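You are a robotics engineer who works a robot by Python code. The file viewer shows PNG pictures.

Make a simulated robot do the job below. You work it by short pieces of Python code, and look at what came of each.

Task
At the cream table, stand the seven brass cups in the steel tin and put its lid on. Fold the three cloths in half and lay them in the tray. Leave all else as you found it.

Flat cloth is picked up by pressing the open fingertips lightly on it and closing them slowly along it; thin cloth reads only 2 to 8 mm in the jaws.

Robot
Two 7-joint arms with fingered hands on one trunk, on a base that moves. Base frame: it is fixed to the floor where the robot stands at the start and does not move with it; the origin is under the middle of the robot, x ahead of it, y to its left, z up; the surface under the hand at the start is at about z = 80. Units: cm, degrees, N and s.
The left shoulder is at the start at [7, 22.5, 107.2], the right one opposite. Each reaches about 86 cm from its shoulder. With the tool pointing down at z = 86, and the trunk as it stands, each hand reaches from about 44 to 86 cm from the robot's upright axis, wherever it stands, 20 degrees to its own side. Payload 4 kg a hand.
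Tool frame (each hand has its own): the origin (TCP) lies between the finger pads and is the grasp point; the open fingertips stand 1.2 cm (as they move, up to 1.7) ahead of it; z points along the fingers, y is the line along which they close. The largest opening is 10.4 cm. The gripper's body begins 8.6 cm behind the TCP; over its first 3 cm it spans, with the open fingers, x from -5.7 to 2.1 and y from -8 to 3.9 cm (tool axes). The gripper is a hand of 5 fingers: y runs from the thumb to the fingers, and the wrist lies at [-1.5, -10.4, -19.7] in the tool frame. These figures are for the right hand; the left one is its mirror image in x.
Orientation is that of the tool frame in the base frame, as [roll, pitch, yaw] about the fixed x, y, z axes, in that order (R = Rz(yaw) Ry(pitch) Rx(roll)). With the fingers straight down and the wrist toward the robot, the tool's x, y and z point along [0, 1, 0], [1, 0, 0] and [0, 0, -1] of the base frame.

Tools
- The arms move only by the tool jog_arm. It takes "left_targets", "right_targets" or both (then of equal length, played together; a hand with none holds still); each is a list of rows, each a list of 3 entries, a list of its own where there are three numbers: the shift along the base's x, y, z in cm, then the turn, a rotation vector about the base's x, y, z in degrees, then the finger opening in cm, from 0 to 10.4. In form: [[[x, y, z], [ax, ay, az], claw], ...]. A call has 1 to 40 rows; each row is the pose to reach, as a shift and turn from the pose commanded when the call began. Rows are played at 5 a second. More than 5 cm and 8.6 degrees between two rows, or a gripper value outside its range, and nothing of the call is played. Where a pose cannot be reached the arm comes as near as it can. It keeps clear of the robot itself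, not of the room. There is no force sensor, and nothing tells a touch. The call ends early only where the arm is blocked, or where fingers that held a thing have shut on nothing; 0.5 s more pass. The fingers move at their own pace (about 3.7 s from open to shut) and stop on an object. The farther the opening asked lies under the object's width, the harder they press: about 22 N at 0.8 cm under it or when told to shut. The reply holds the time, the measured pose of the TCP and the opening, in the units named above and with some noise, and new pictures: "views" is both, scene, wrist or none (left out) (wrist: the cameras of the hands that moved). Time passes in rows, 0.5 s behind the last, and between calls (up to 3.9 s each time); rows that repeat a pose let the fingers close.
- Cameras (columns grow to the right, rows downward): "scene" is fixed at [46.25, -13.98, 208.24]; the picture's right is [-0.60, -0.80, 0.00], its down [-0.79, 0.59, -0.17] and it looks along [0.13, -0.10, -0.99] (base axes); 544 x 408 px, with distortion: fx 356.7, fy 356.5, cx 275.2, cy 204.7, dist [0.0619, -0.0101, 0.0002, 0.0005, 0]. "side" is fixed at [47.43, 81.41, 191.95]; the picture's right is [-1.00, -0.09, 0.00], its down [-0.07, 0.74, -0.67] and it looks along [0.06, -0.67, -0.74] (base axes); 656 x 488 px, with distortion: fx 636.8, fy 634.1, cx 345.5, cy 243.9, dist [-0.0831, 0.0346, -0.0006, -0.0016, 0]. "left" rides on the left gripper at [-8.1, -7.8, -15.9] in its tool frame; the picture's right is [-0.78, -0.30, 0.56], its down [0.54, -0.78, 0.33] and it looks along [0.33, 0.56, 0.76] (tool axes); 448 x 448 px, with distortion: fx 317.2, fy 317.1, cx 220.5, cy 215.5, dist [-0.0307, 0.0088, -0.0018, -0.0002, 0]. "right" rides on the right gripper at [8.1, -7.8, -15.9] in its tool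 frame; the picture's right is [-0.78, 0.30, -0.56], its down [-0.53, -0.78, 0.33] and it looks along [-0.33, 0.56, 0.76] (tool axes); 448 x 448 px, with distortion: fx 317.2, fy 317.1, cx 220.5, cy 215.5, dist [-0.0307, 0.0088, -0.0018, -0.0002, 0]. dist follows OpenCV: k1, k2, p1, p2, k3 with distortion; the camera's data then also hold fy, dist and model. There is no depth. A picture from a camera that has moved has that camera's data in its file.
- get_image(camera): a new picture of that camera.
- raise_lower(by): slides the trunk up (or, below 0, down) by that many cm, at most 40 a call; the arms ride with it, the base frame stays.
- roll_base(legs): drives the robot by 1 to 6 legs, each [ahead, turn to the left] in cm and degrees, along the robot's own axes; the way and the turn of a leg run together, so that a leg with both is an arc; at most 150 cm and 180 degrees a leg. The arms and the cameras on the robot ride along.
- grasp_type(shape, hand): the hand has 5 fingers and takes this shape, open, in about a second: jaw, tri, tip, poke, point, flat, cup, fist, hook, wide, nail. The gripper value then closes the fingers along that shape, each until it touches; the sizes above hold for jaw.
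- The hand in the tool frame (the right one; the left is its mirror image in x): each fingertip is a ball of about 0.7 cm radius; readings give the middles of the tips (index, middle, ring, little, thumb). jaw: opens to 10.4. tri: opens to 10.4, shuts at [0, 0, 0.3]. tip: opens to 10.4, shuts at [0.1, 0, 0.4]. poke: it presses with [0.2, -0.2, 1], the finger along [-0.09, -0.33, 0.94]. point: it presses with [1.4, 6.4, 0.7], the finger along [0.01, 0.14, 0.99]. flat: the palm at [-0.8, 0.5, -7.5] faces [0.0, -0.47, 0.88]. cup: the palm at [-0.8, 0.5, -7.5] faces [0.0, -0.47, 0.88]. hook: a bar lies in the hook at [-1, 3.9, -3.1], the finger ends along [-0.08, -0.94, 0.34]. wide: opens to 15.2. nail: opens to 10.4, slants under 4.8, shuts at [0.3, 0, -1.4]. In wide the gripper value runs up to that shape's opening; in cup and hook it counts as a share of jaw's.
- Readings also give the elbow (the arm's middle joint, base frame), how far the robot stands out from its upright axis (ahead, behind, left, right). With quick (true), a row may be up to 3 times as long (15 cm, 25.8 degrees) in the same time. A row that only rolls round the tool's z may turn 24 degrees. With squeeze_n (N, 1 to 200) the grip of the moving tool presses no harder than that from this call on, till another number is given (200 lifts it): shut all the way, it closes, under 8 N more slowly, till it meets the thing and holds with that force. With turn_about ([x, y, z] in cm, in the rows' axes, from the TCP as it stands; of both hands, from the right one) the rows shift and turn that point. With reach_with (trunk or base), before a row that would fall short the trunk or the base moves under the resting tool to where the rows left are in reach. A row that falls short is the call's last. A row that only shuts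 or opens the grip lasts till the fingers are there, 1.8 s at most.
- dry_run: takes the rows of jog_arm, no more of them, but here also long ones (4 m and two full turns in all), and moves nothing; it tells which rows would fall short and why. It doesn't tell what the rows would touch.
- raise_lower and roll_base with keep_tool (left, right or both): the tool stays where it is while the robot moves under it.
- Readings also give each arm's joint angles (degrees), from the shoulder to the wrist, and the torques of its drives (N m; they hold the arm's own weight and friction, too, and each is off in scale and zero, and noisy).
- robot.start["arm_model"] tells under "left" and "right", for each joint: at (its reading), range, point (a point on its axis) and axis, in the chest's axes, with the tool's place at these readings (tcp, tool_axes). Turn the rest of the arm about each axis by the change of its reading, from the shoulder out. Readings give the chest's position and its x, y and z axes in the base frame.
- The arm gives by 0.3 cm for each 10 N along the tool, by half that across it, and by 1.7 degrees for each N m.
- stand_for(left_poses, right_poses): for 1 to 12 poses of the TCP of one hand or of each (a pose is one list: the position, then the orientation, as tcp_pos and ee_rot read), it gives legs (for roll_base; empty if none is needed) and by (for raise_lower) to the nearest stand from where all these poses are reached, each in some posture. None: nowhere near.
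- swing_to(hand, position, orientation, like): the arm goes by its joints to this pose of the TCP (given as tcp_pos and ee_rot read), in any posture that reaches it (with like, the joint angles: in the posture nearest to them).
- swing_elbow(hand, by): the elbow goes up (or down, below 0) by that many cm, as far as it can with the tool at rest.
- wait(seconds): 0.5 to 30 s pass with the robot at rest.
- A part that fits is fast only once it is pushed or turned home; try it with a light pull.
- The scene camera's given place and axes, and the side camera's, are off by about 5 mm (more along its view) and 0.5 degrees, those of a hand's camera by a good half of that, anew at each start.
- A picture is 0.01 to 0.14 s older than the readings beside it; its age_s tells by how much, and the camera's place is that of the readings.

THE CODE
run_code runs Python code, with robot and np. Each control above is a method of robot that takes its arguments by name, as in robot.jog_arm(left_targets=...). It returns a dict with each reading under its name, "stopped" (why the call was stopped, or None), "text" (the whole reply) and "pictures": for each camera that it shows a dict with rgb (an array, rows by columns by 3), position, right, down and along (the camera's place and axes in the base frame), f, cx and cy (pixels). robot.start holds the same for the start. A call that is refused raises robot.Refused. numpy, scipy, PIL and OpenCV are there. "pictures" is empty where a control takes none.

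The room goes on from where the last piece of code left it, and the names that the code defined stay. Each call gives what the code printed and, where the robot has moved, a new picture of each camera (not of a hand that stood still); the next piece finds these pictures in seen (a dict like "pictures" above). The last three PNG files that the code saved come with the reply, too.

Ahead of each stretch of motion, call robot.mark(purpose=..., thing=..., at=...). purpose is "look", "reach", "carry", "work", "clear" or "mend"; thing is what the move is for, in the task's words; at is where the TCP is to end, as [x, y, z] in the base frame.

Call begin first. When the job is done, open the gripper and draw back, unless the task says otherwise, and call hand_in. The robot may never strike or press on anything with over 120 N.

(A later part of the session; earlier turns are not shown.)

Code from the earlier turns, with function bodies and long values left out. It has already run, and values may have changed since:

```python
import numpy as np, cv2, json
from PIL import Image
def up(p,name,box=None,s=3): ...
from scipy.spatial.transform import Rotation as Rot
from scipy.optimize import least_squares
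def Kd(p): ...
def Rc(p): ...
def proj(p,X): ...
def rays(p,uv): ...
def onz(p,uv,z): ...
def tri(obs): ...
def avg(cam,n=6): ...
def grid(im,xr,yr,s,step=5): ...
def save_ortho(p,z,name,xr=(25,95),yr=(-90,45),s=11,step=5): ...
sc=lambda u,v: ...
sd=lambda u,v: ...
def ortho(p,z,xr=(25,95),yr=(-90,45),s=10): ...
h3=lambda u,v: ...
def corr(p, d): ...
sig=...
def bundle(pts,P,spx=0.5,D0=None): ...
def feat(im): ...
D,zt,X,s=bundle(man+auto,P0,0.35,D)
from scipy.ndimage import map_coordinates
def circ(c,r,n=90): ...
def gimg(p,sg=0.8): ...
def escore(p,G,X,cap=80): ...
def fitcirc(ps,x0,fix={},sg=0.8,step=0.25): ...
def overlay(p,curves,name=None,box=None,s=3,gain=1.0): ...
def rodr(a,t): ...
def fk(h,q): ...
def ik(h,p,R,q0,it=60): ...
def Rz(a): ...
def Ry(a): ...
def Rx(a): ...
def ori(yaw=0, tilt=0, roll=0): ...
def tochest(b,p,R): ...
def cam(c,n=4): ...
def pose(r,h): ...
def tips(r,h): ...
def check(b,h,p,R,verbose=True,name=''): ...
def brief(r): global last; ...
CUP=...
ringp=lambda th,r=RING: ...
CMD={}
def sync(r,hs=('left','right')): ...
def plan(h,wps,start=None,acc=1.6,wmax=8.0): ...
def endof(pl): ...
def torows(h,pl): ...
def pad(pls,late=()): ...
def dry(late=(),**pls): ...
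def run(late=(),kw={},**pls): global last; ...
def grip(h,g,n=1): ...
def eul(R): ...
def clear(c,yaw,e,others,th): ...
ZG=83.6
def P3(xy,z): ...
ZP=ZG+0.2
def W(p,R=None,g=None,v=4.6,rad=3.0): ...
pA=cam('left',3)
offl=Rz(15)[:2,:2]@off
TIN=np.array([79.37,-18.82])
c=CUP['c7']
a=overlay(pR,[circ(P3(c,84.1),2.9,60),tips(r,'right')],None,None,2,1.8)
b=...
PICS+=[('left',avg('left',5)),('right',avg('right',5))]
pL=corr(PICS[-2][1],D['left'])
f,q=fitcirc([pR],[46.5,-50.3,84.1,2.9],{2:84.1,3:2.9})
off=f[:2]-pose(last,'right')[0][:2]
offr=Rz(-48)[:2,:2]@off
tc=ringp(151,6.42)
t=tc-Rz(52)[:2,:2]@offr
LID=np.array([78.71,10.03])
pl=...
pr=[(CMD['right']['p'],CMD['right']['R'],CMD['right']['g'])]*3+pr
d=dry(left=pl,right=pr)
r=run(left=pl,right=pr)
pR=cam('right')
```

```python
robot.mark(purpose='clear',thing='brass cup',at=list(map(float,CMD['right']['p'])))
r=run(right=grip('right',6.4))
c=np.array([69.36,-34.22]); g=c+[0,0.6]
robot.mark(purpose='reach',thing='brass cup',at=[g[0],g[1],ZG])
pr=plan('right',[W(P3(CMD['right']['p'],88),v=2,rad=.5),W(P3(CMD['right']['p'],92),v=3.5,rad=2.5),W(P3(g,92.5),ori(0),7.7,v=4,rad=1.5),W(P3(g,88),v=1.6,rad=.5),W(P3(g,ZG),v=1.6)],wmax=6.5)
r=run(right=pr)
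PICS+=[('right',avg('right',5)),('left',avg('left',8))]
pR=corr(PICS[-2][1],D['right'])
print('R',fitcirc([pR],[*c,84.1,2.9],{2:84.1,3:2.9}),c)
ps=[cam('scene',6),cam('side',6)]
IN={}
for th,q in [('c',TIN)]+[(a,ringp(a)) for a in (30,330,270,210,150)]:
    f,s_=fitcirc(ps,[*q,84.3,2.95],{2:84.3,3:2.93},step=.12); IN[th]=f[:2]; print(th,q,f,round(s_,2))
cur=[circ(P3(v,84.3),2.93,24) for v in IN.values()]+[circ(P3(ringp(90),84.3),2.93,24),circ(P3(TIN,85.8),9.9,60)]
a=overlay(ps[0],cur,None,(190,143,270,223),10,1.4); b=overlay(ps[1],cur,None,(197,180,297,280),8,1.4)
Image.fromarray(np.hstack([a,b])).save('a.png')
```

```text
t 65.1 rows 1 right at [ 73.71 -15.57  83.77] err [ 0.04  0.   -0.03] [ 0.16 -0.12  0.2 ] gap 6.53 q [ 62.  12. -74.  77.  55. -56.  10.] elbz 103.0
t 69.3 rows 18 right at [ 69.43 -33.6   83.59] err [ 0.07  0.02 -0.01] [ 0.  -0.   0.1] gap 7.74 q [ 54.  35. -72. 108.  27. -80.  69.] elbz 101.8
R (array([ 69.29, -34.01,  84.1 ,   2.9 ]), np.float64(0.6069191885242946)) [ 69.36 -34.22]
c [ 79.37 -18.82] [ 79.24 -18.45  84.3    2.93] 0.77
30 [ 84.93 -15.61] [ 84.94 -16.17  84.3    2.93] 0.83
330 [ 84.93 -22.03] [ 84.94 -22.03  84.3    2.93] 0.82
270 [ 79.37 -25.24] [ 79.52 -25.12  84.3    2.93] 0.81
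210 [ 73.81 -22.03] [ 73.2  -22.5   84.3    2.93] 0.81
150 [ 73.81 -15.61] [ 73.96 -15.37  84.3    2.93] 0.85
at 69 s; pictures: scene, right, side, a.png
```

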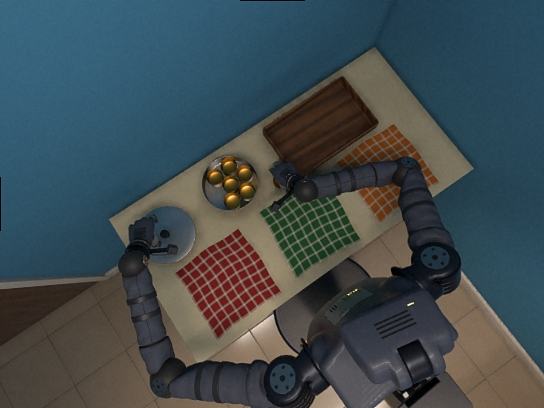

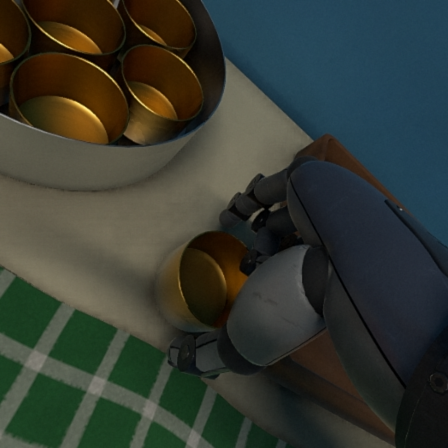

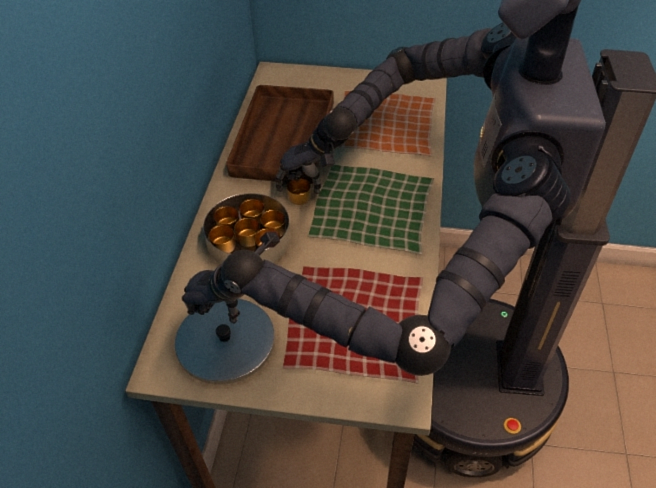

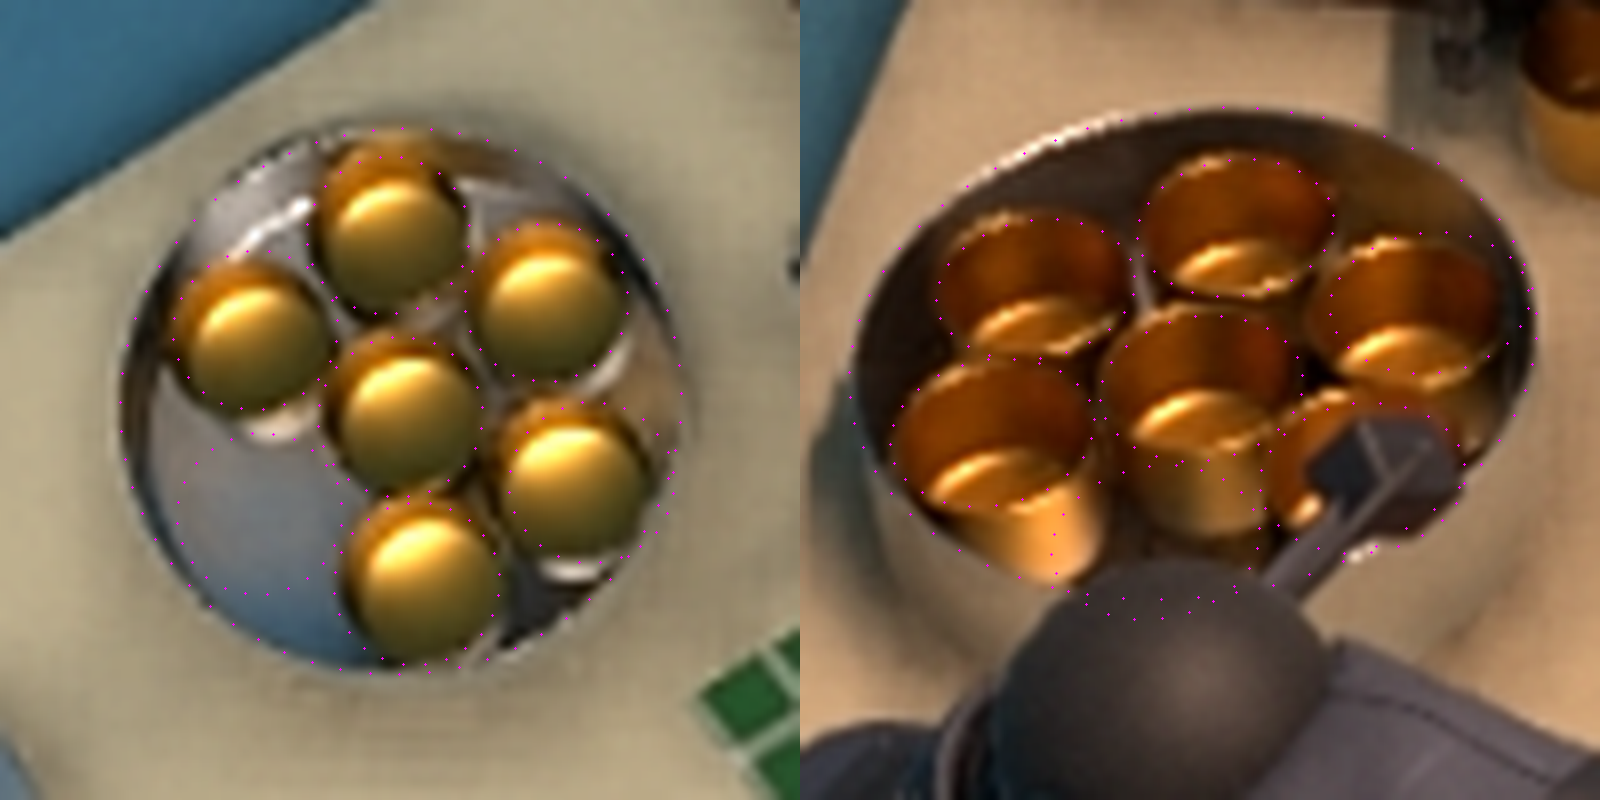

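```python
r=run(right=grip('right',4.8),kw=dict(squeeze_n=9))
pR=cam('right'); f,q=fitcirc([pR],[69.35,-34.05,84.1,2.9],{2:84.1,3:2.9}); offr=f[:2]-pose(r,'right')[0][:2]; print(offr,q,r['right_fingertips'])
assert 5.0<r['right_finger_gap']<5.6
tc=np.array([79.38,-12.4]); t=tc-offr
robot.mark(purpose='carry',thing='brass cup',at=[t[0],t[1],ZP])
pr=plan('right',[W(P3(CMD['right']['p'],92.5),v=3.2,rad=1.5),W(P3(t,92.5),ori(1),v=4,rad=1.5),W(P3(t,90),v=1.2)])
d=dry(right=pr); assert 'every row is in reach' in d['text']
r=run(right=pr)
PICS+=[('right',avg('right',5))]; pR=corr(PICS[-1][1],D['right'])
print('held',fitcirc([pR],[*tc,90.5,2.9],{2:90.5,3:2.9}),tc)
print('tin',fitcirc([pR],[*TIN,85.8,9.9],{2:85.8,3:9.88}))
overlay(pR,[circ(P3(tc,90.5),2.9,60),circ(P3(ringp(30),84.3),2.9,60),circ(P3(ringp(150),84.3),2.9,60),circ(P3(TIN,85.8),9.9,150),tips(r,'right')],'a.png',None,3,1.8);
```

```text
t 70.6 rows 1 right at [ 69.43 -33.61  83.62] err [0.07 0.01 0.02] [ 0.  -0.   0.1] gap 5.17 q [ 54.  35. -72. 108.  27. -80.  69.] elbz 101.9
[ 0.04 -0.47] 0.5390863106497116 [[0.08, 3.35, 0.4], [-0.8, -0.37, -5.22], [-2.56, -0.75, -6.12], [-3.62, -0.84, -6.67], [-0.06, -3.37, 0.24]]
dry: every row is in reach
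right fingertips at the last pose, as now bent (base frame): [[82.7, -11.8, 89.6], [79.0, -12.8, 95.2], [78.7, -14.4, 96.1], [78.6, -15.5, 96.6], [76.0, -12.0, 89.7]]
t 73.5 rows 12 right at [ 79.34 -11.88  89.98] err [-0.    0.05 -0.02] [-0.1 -0.1  0.1] gap 5.13 q [ 75.  -5. -82.  62.  38. -76.  68.] elbz 109.8
held (array([ 79.32, -12.39,  90.5 ,   2.9 ]), np.float64(0.46970220367310883)) [ 79.38 -12.4 ]
tin (array([ 79.32, -18.8 ,  85.8 ,   9.88]), np.float64(0.555852453656159))
at 73 s; pictures: scene, right, side, a.png
```

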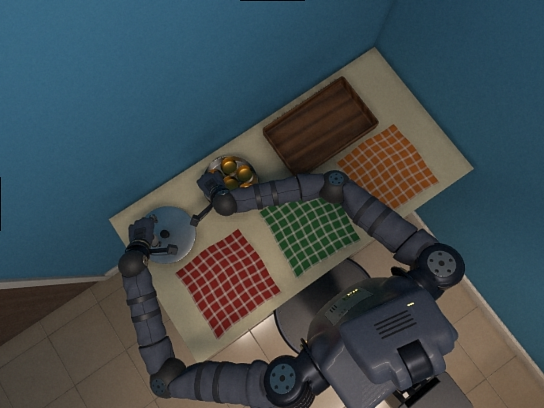

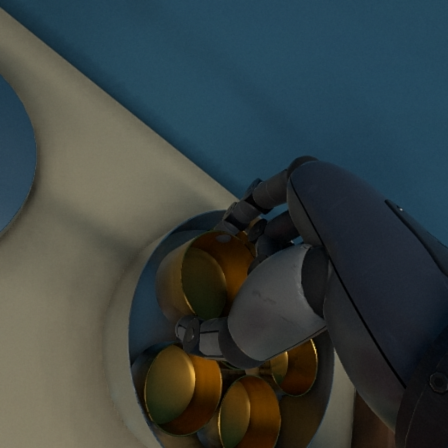

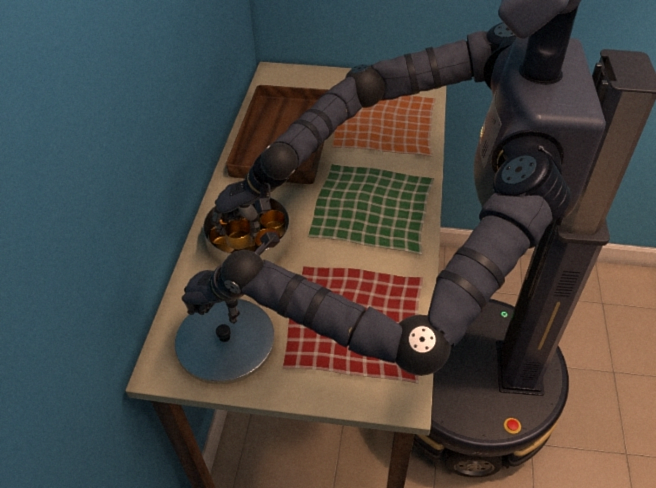

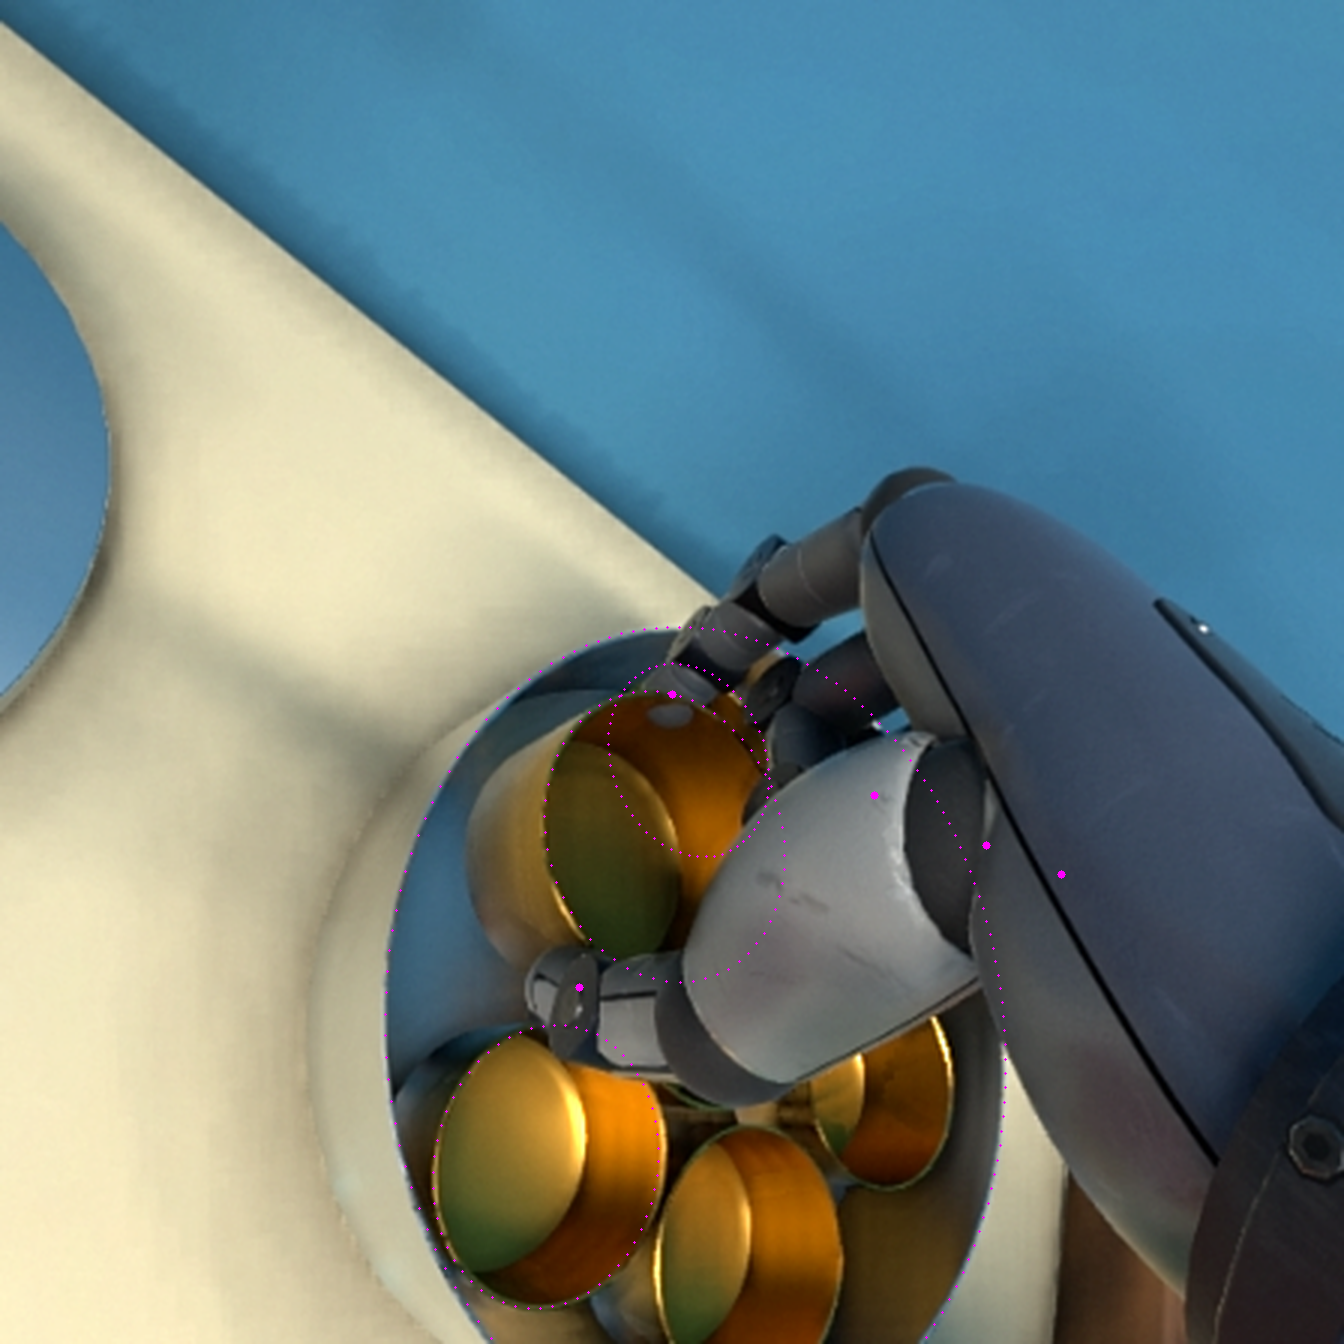

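```python
r=run(right=plan('right',[W(P3(t,ZP),v=1.4)]))
robot.mark(purpose='clear',thing='brass cup',at=list(map(float,CMD['right']['p'])))
r=run(right=grip('right',6.3))
PICS+=[('right',avg('right',5))]; pR=corr(PICS[-1][1],D['right'])
print('cup',fitcirc([pR],[*tc,84.3,2.9],{2:84.3,3:2.9}),tc,r['right_fingertips'])
overlay(pR,[circ(P3(tc,84.3),2.9,60),circ(P3(ringp(150),84.3),2.9,60),circ(P3(TIN,85.8),9.9,150),tips(r,'right')],'a.png',(80,150,380,448),4,2.2);
pL=cam('left',8)
print('lid',fitcirc([pL],[*LID,81.35,10.2],{2:81.35},step=.1),fitcirc([pL],[*LID,84.0,1.3],{2:84.0},step=.1))
overlay(pL,[circ(P3(LID,81.35),10.2,150),circ(P3(LID,84.0),1.3,30),circ(P3(LID,82.7),1.3,30),circ(P3(LID,81.35),0.9,20)],'b.png',(230,240,340,350),10,3);
```

```text
t 74.8 rows 5 right at [ 79.34 -11.9   83.94] err [-0.    0.03  0.14] [-0.1 -0.2  0.2] gap 5.11 q [ 71.  -6. -87.  57.  36. -68.  71.] elbz 107.6
t 76.1 rows 1 right at [ 79.37 -11.94  83.81] err [ 0.03 -0.01  0.01] [-0.1 -0.1  0.1] gap 6.59 q [ 71.  -6. -87.  57.  36. -68.  71.] elbz 107.5
cup (array([ 79.37, -12.48,  84.3 ,   2.9 ]), np.float64(0.4006763926972947)) [ 79.38 -12.4 ] [[0.09, 3.88, 0.36], [-0.87, -0.45, -4.82], [-2.5, -0.68, -5.88], [-3.6, -0.73, -6.44], [-0.01, -3.94, 0.28]]
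lid (array([78.77, 10.12, 81.35, 10.25]), np.float64(0.7855503479545106)) (array([78.82, 10.13, 84.  ,  1.45]), np.float64(0.8104244849974569))
at 76 s; pictures: scene, right, side, a.png, b.png
```

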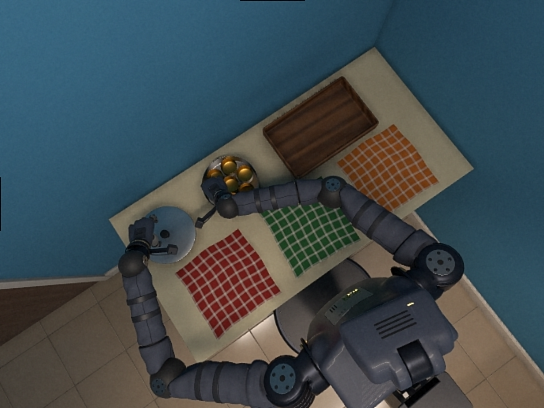

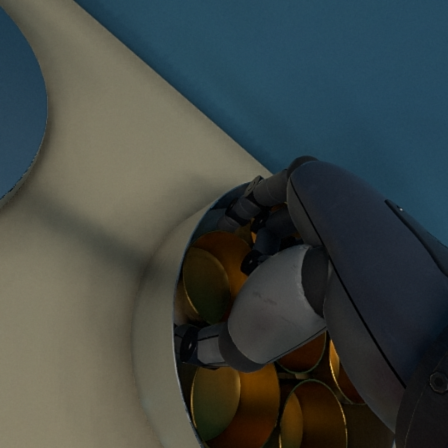

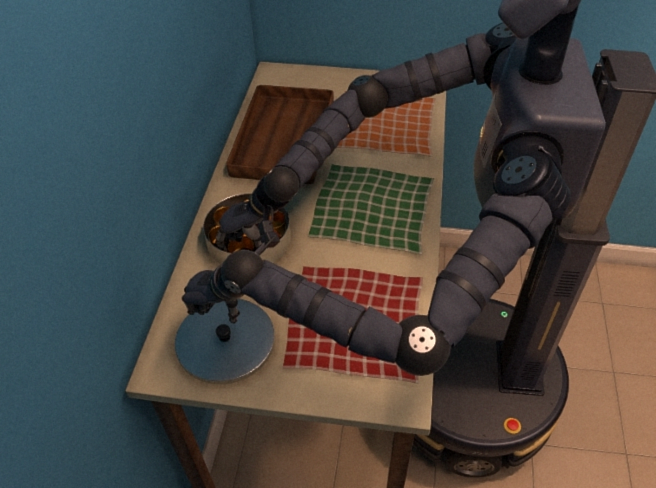

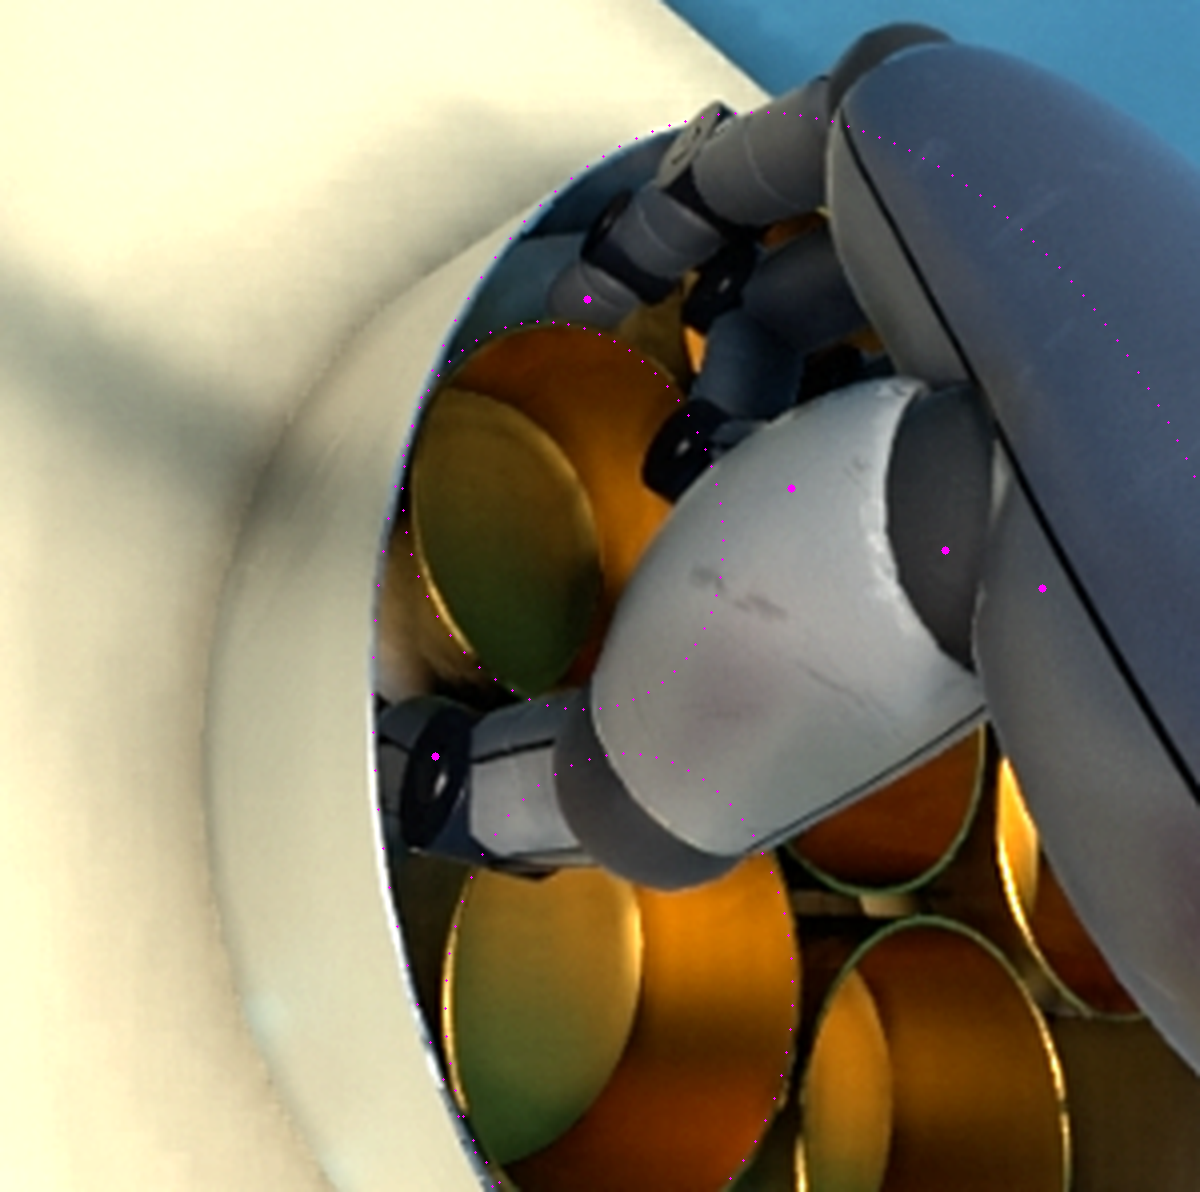

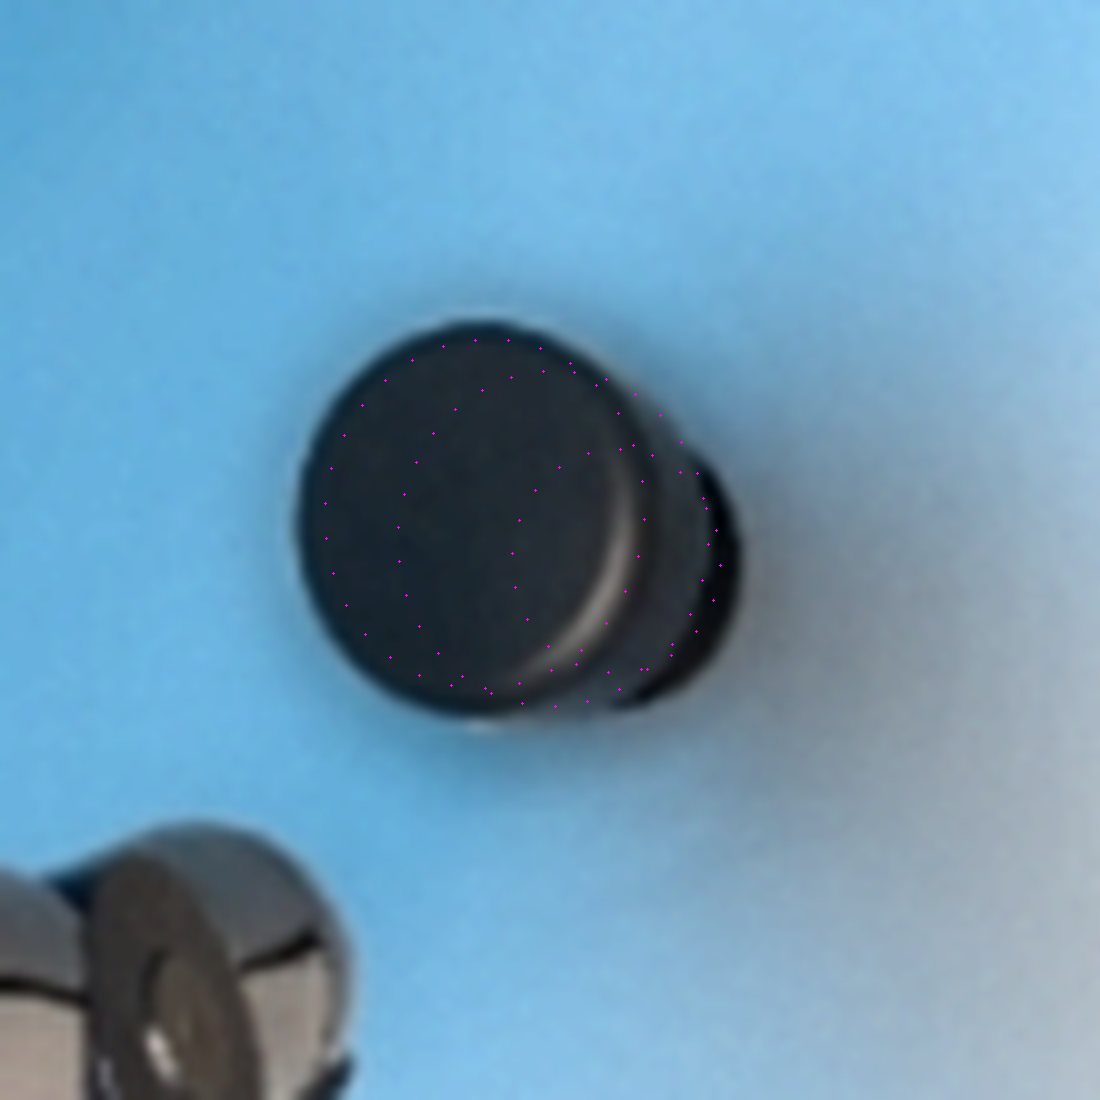

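```python
robot.mark(purpose='clear',thing='brass cup',at=[58,-44,92])
pr=plan('right',[W(P3(CMD['right']['p'],88),v=2,rad=.5),W(P3(CMD['right']['p'],93),v=3.5,rad=3),W([58,-44,92],ori(30),v=4.3)],wmax=7)
r=run(right=pr)
LID=np.array([78.78,10.1])
robot.mark(purpose='reach',thing='lid',at=[LID[0],LID[1],83.65])
r=robot.grasp_type(shape='tri',hand='left'); brief(r); print(r['left_fingertips'])
PICS+=[('right',avg('right',8))]; pR=corr(PICS[-1][1],D['right'])
ps=[cam('scene',6),cam('side',6)]
print('tin',fitcirc([pR],[*TIN,85.8,9.9],{2:85.8}))
a=overlay(ps[0],[],None,(190,143,270,223),10,1.4); b=overlay(ps[1],[],None,(197,180,297,280),8,1.4)
Image.fromarray(np.hstack([a,b])).save('a.png')
```

```text
t 79.4 rows 14 right at [ 57.97 -43.98  92.04] err [-0.03  0.02  0.04] [ 0.2  -0.35 -0.2 ] gap 6.62 q [ 72.  73. -85. 135.  54. -54.  40.] elbz 114.8
t 80.3 stopped None chest [15.66, -23.09, 118.09] hd -0.5
  left [78.71, 10.05, 90.99] [-180.0, 0.2, 65.2] gap 9.31 q [54.4, 54.3, -49.2, 83.5, 71.7, -60.9, -4.3] elb [40.4, 25.1, 107.3]
  right [58.01, -43.94, 92.02] [179.7, 0.0, 119.7] gap 6.62 q [72.3, 73.1, -85.2, 135.0, 54.6, -54.5, 40.4] elb [33.2, -76.7, 114.8]
[[-0.79, 5.69, 0.31], [0.85, 5.34, 0.36], [2.53, -0.73, -5.53], [3.6, -0.8, -6.11], [-0.09, -5.85, 0.21]]
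tin (array([ 79.21, -19.26,  85.8 ,   9.52]), np.float64(0.5632063330237551))
at 81 s; pictures: scene, right, left, side, a.png
```

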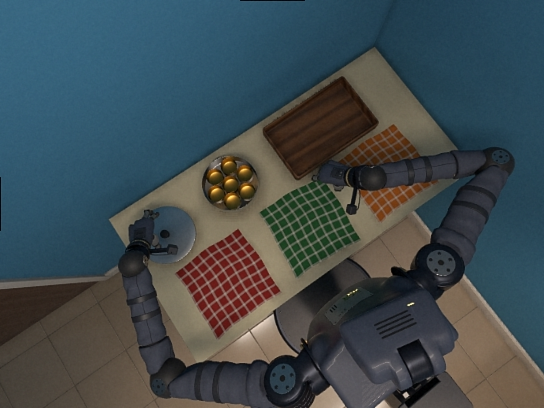

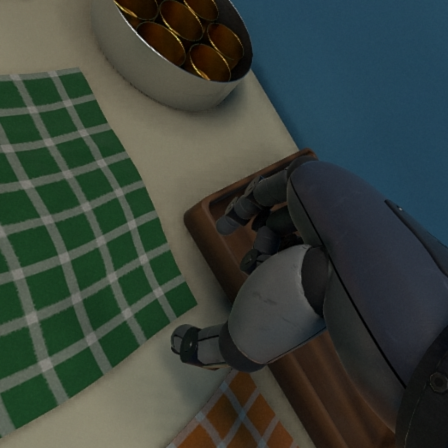

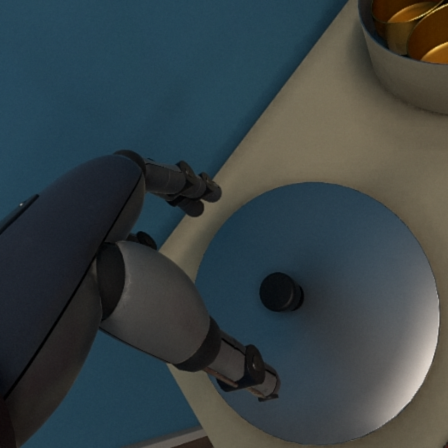

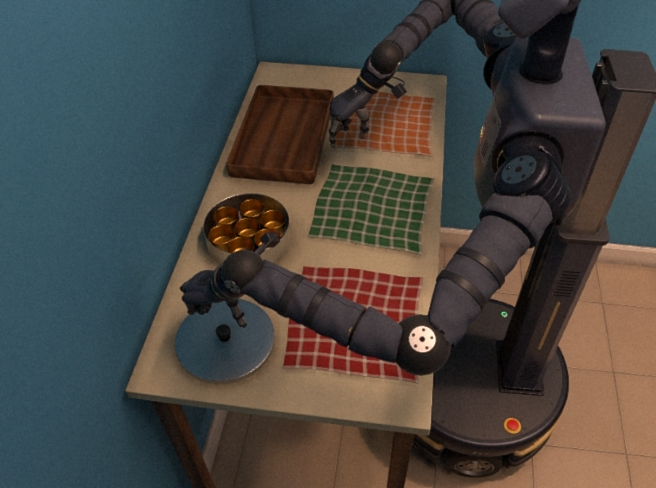

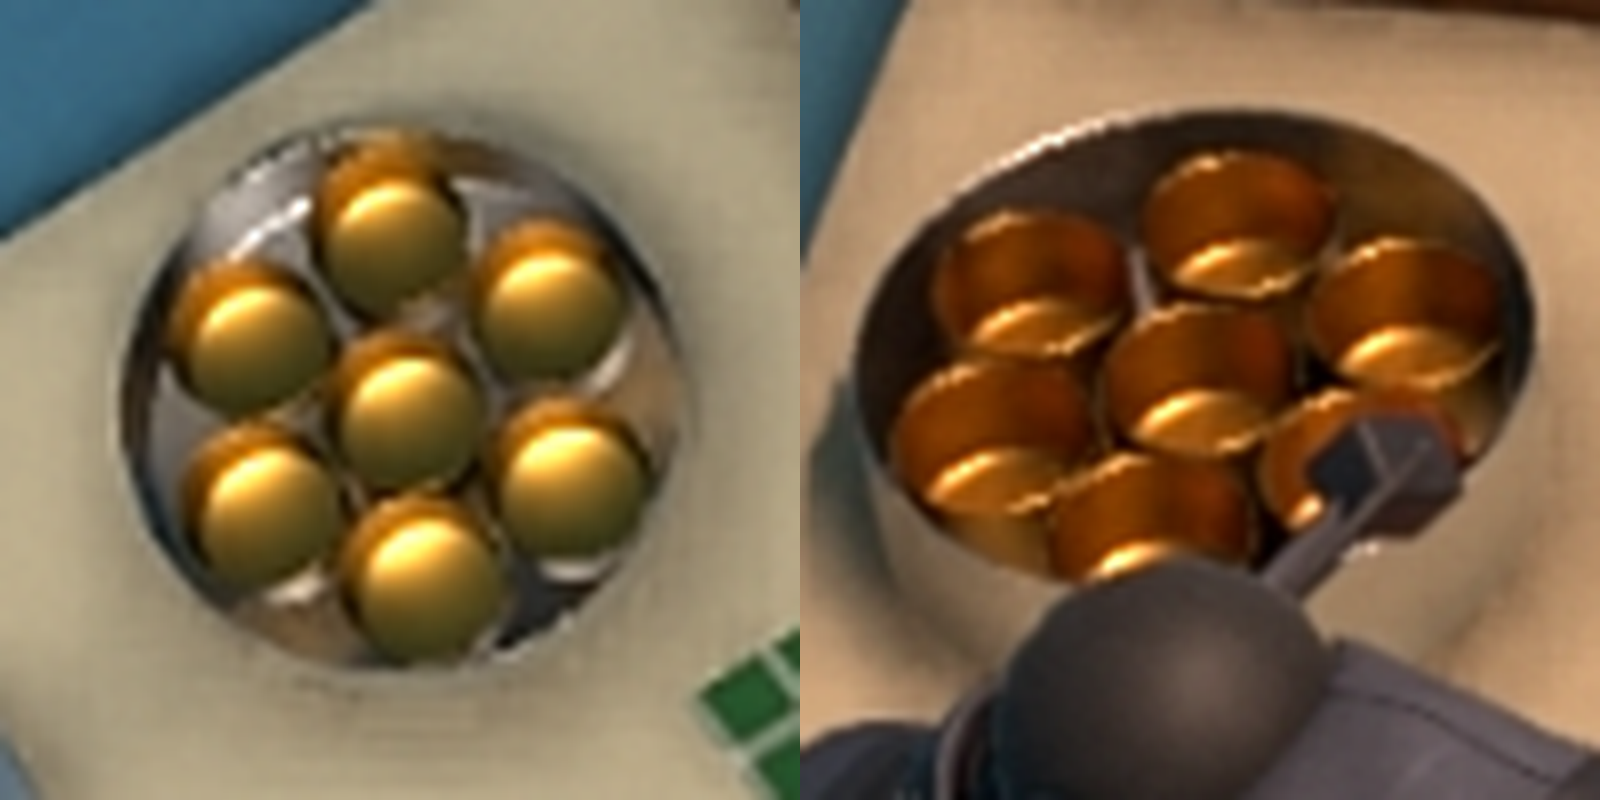

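```python
CMD['left']['g']=9.3
ZK=83.65
r=run(left=plan('left',[W(P3(LID,87),None,5.2,v=1.0),W(P3(LID,ZK),None,4.6,v=1.2)]))
print(r['left_fingertips'])
PICS+=[('left',avg('left',6))]
def handmask(h):
    m=np.zeros((448,448),np.uint8)
    poly=np.array([(0,205),(110,140),(190,160),(235,195),(230,240),(205,290),(290,335),(290,405),(170,395),(100,345),(30,448),(0,448)])
    if h=='right': poly=np.c_[441-poly[:,0],poly[:,1]]; poly[poly[:,0]==441,0]=448
    cv2.fillPoly(m,[poly.astype(np.int32)],1); return m
HM={h:handmask(h) for h in ['left','right']}
def edgepts(p,h,X,w=3.0,thr=25):
    G=gimg(p,0.7); uv=proj(p,X); t=np.roll(uv,-1,0)-np.roll(uv,1,0); n=np.c_[t[:,1],-t[:,0]]; n/=np.linalg.norm(n,axis=1,keepdims=True)
    Xc=(X-p['position'])@Rc(p).T
    ok=(Xc[:,2]>3)&(np.hypot(Xc[:,0],Xc[:,1])<1.05*Xc[:,2])&(uv>5).all(1)&(uv<np.array(p['rgb'].shape[1::-1])-6).all(1)
    out=[];ss=np.linspace(-w,w,25)
    for i in np.where(ok)[0]:
        if h in HM and HM[h][int(uv[i,1]),int(uv[i,0])]: continue
        q=uv[i]+ss[:,None]*n[i]; v=0
        for ch in range(3): v=v+(map_coordinates(G[0][...,ch],[q[:,1],q[:,0]],order=1)*n[i,0]+map_coordinates(G[1][...,ch],[q[:,1],q[:,0]],order=1)*n[i,1])**2
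        v=np.sqrt(v);k=v.argmax()
        if v[k]>thr and 0<k<24: out.append((i,q[k],n[i]))
    return out
RAW=PICS+[('left',corr(pA,-D['left']))]
x=np.r_[D['left'],D['right'],79.37,-18.82,85.8,9.88,78.75,10.07,81.35,10.22]
for it in range(3):
    obs=[]
    for h,p in RAW:
        pc=corr(p,x[:6] if h=='left' else x[6:12])
        for j in (12,16):
            e=edgepts(pc,h,circ(x[j:j+3],x[j+3],120),3.5 if it==0 else 2.5)
            if len(e)>8: obs.append((h,p,j,np.array([a[0] for a in e]),np.array([a[1] for a in e]),np.array([a[2] for a in e])))
    def res(v):
        o=[v[:6]/np.array(sig['left'])*2,v[6:12]/np.array(sig['left'])*2]
        for h,p,j,I,Q,N in obs:
            o.append(((proj(corr(p,v[:6] if h=='left' else v[6:12]),circ(v[j:j+3],v[j+3],120)[I])-Q)*N).sum(1)/0.8*0.4)
        return np.concatenate(o)
    s=least_squares(res,x,loss='soft_l1',f_scale=0.5); x=s.x
    print(len(obs),len(s.fun),np.median(abs(s.fun))*2,x)
XC=x.copy()
```

```text
t 82.4 rows 7 left at [78.83 10.11 83.59] err [ 0.05  0.01 -0.06] [-0.18  0.08  0.2 ] gap 4.71 q [ 48.  52. -50.  78.  70. -53.  -8.] elbz 104.5
[[-0.95, 2.92, 0.44], [0.93, 3.05, 0.39], [2.5, -0.62, -5.66], [3.66, -0.75, -6.22], [0.01, -3.12, 0.29]]
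25 1334 0.4119098159656822 [ -0.01   0.1    0.68  -0.14  -0.05  -0.16   0.06  -0.14  -0.    -0.18   0.55   0.05  79.34 -18.79  85.8    9.84  78.72  10.02  81.34  10.2 ]
25 1338 0.4140880196659447 [  0.     0.09   0.68  -0.15  -0.05  -0.16   0.07  -0.14  -0.01  -0.19   0.54   0.06  79.34 -18.8   85.81   9.84  78.72  10.01  81.33  10.2 ]
25 1338 0.4156905502657293 [  0.     0.08   0.68  -0.16  -0.05  -0.16   0.07  -0.14  -0.01  -0.19   0.54   0.06  79.34 -18.8   85.81   9.84  78.72  10.01  81.34  10.2 ]
at 82 s; pictures: scene, left, side
```

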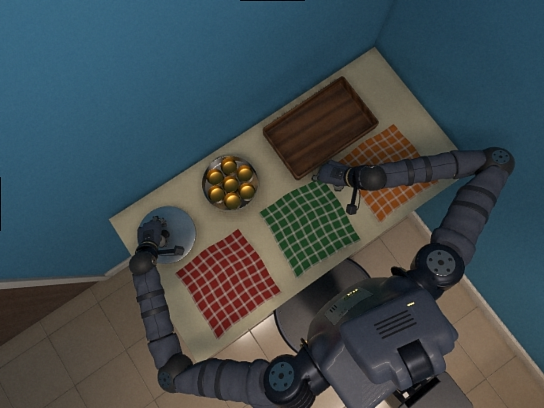

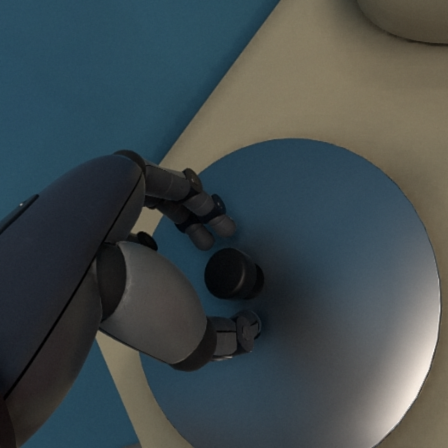

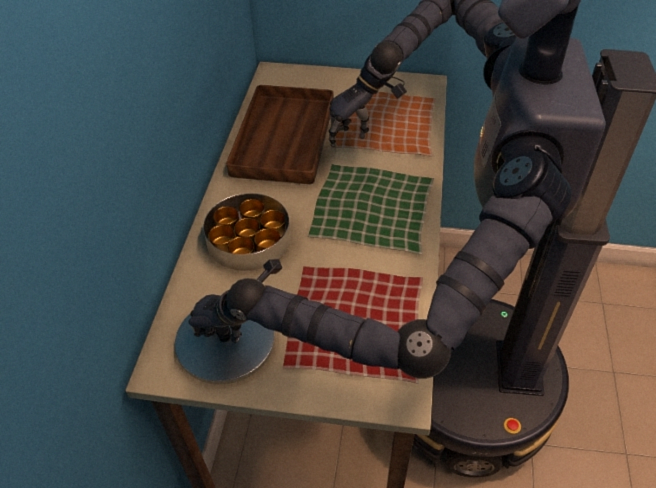

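```python
D['left']=XC[:6].copy();D['right']=XC[6:12].copy();TIN=XC[12:14].copy()
def fit3d(pcs,c0,r,tilt0=(0,0),w=4,prior=None):
    x=np.r_[c0,tilt0].astype(float)
    def pts(v): return circ([0,0,0],r,160)@Rot.from_rotvec(np.radians([v[3],v[4],0])).as_matrix().T+v[:3]
    for it in range(4):
        ob=[]
        for h,pc in pcs:
            e=edgepts(pc,h,pts(x),w if it<2 else 2.0,thr=20)
            if len(e)>5: ob.append((pc,np.array([a[0] for a in e]),np.array([a[1] for a in e]),np.array([a[2] for a in e])))
        f=lambda v:np.concatenate([((proj(pc,pts(v)[I])-Q)*N).sum(1) for pc,I,Q,N in ob]+[(v-np.r_[c0,tilt0])*np.array([.5,.5,2,.2,.2])])
        s=least_squares(f,x,loss='soft_l1',f_scale=0.5);x=s.x
    return x,len(s.fun),np.median(abs(s.fun)),pts(x)
r=run(left=grip('left',1.6),kw=dict(squeeze_n=20)); print(r['left_fingertips'])
pL=cam('left',5); x,n,m,_=fit3d([('left',pL)],[78.72,10.01,81.34],10.2); print(x,n,m)
offl=x[:3]-pose(r,'left')[0]; print('off',offl)
assert 1.9<r['left_finger_gap']<3.1
t=TIN-offl[:2]
robot.mark(purpose='carry',thing='lid',at=[t[0],t[1],88.2])
pl=plan('left',[W(P3(CMD['left']['p'],92.5),v=2.5,rad=2),W(P3(t,92.5),v=3.2,rad=1.5),W(P3(t,90.3),v=1)],acc=1.0)
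r=run(left=pl)
pL=cam('left',6);pR=cam('right',6)
x,n,m,X=fit3d([('left',pL)],[*TIN,90.3+offl[2]],10.2); print('left only',x,n,m)
x2,n,m,X2=fit3d([('left',pL),('right',pR)],x[:3],10.2,x[3:]); print('both',x2,n,m)
a=overlay(pL,[X],None,None,2,1.6); b=overlay(pR,[X,circ(P3(TIN,85.81),9.88,100)],None,(60,0,284,224),4,1.6)
Image.fromarray(np.hstack([a,b])).save('a.png')
```

```text
t 83.7 rows 1 left at [78.84 10.12 83.59] err [ 0.06  0.02 -0.06] [-0.18  0.08  0.2 ] gap 2.05 q [ 48.  52. -50.  78.  70. -53.  -8.] elbz 104.5
[[-0.98, 1.7, 0.41], [0.94, 1.52, 0.24], [2.51, -0.66, -6.04], [3.6, -0.87, -6.62], [0.01, -1.9, 0.21]]
[78.84  9.96 81.37  0.06  0.31] 92 0.1828044005609502
off [ 0.   -0.16 -2.22]
t 87.3 rows 15 left at [ 79.33 -18.64  90.28] err [-0.01  0.   -0.02] [-0.14  0.17  0.2 ] gap 2.07 q [ 62.  23. -61.  85.  45. -70.  29.] elbz 104.0
left only [ 79.27 -18.86  88.    -0.68   1.27] 83 0.1891708463323093
both [ 79.29 -18.89  87.98  -0.39   1.16] 126 0.1911195557482273
at 87 s; pictures: scene, left, side, a.png
```

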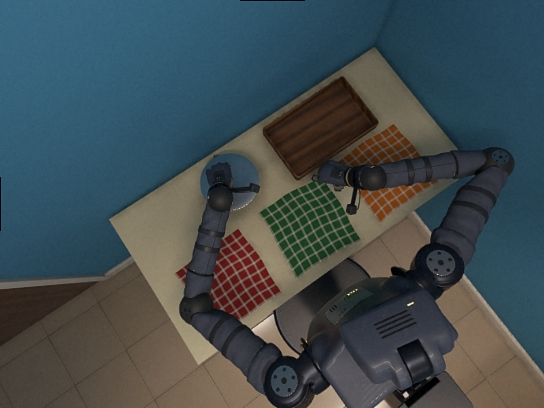

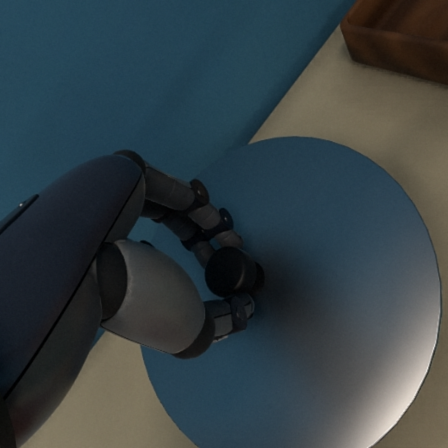

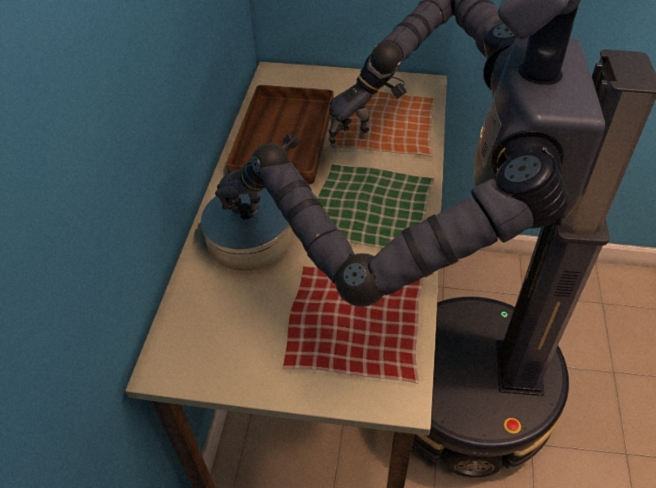

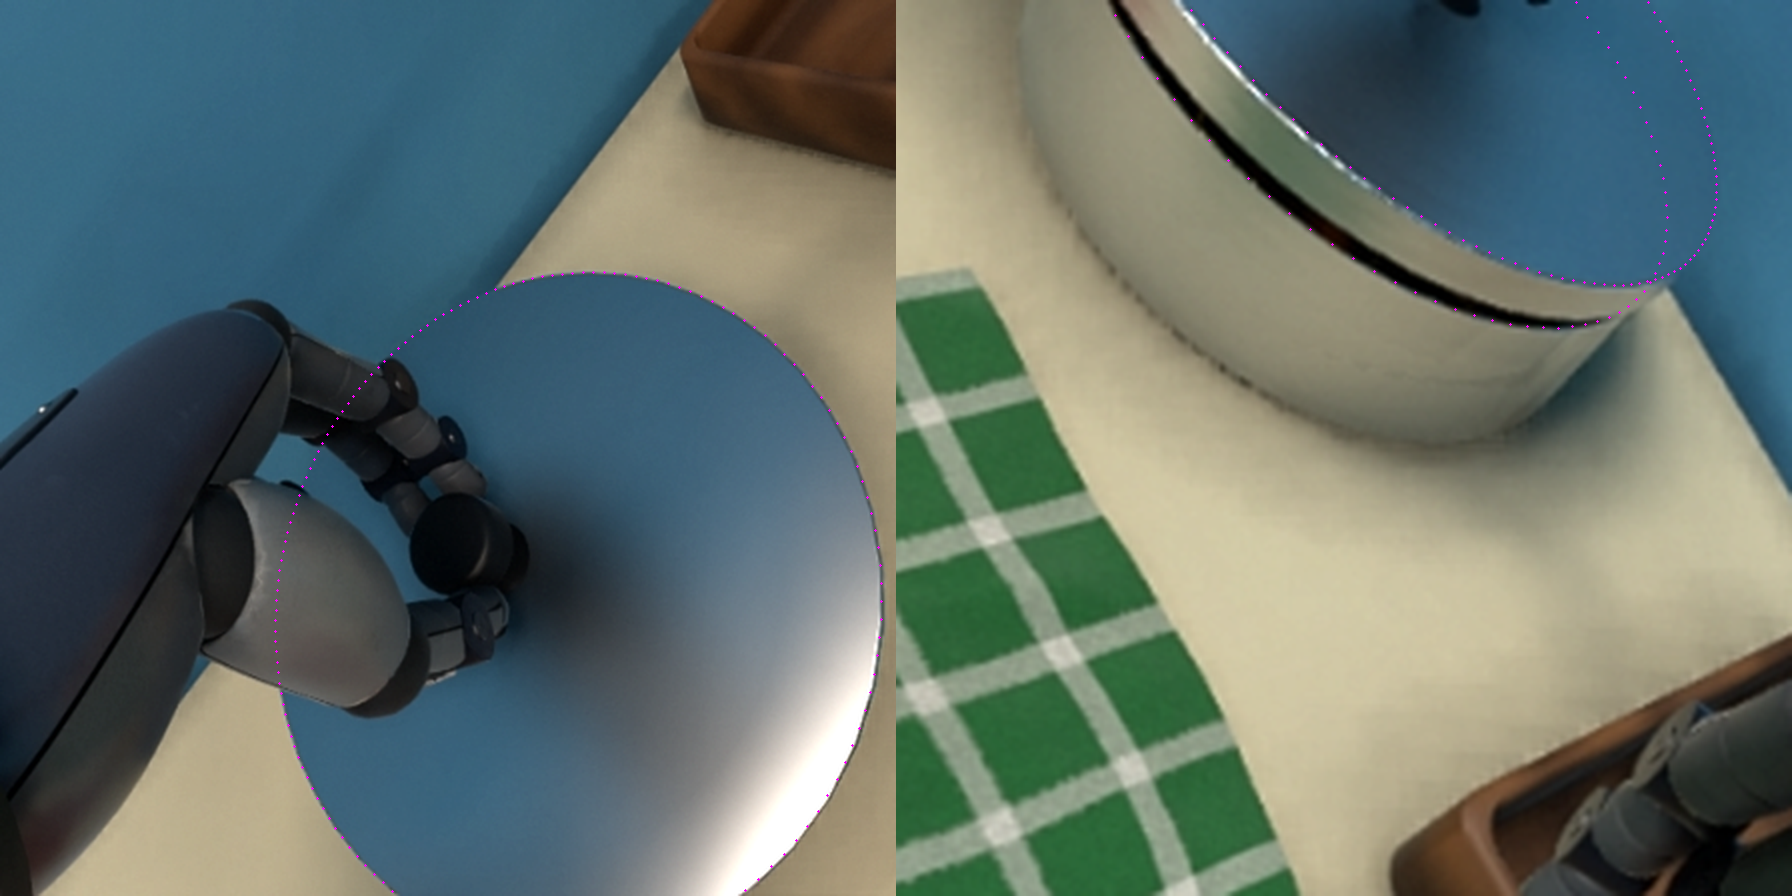

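```python
dR=Rot.from_rotvec(np.radians([0.45,-1.0,0])).as_matrix()
lc=np.array([79.28,-18.88,88.0]); pc=CMD['left']['p']
pn=P3(TIN,88.0)+dR@(pc-lc); Rn=dR@CMD['left']['R']; print(pn)
tq0=np.array(last['left_joint torques'])
r=run(left=plan('left',[W(P3(pn,89.7),Rn,v=0.5,rad=.2),W(P3(pn,88.35),v=0.45)]))
print(tq0,r['left_joint torques'],r['left_fingertips'])
def lidstate(z,show=True):
    pL=cam('left',5);pR=cam('right',5)
    x,n,m,X=fit3d([('left',pL),('right',pR)],[*TIN,z],10.2); print('lid',x,n,round(m,2))
    a=overlay(pL,[X],None,None,2,1.6); b=overlay(pR,[X,circ(P3(TIN,80.15),9.8,100)],None,(60,0,284,224),4,1.6)
    Image.fromarray(np.hstack([a,b])).save('a.png')
lidstate(86.1)
```

```text
[ 79.35 -18.58  90.3 ]
t 88.6 rows 5 left at [ 79.41 -18.58  88.34] err [ 0.06  0.   -0.01] [-0.2   0.11  0.2 ] gap 2.04 q [ 60.  23. -62.  85.  42. -68.  29.] elbz 103.1
[16.26  1.5   7.52  3.72 -0.72  0.5  -0.13] [15.46, 0.75, 7.19, 3.26, -0.77, 0.41, -0.17] [[-1.01, 1.68, 0.53], [0.86, 1.58, 0.25], [2.43, -0.36, -6.56], [3.75, -0.62, -7.04], [0.04, -1.97, 0.29]]
lid [ 79.38 -18.78  86.05   0.37   0.49] 151 0.33
at 89 s; pictures: scene, left, side, a.png
```

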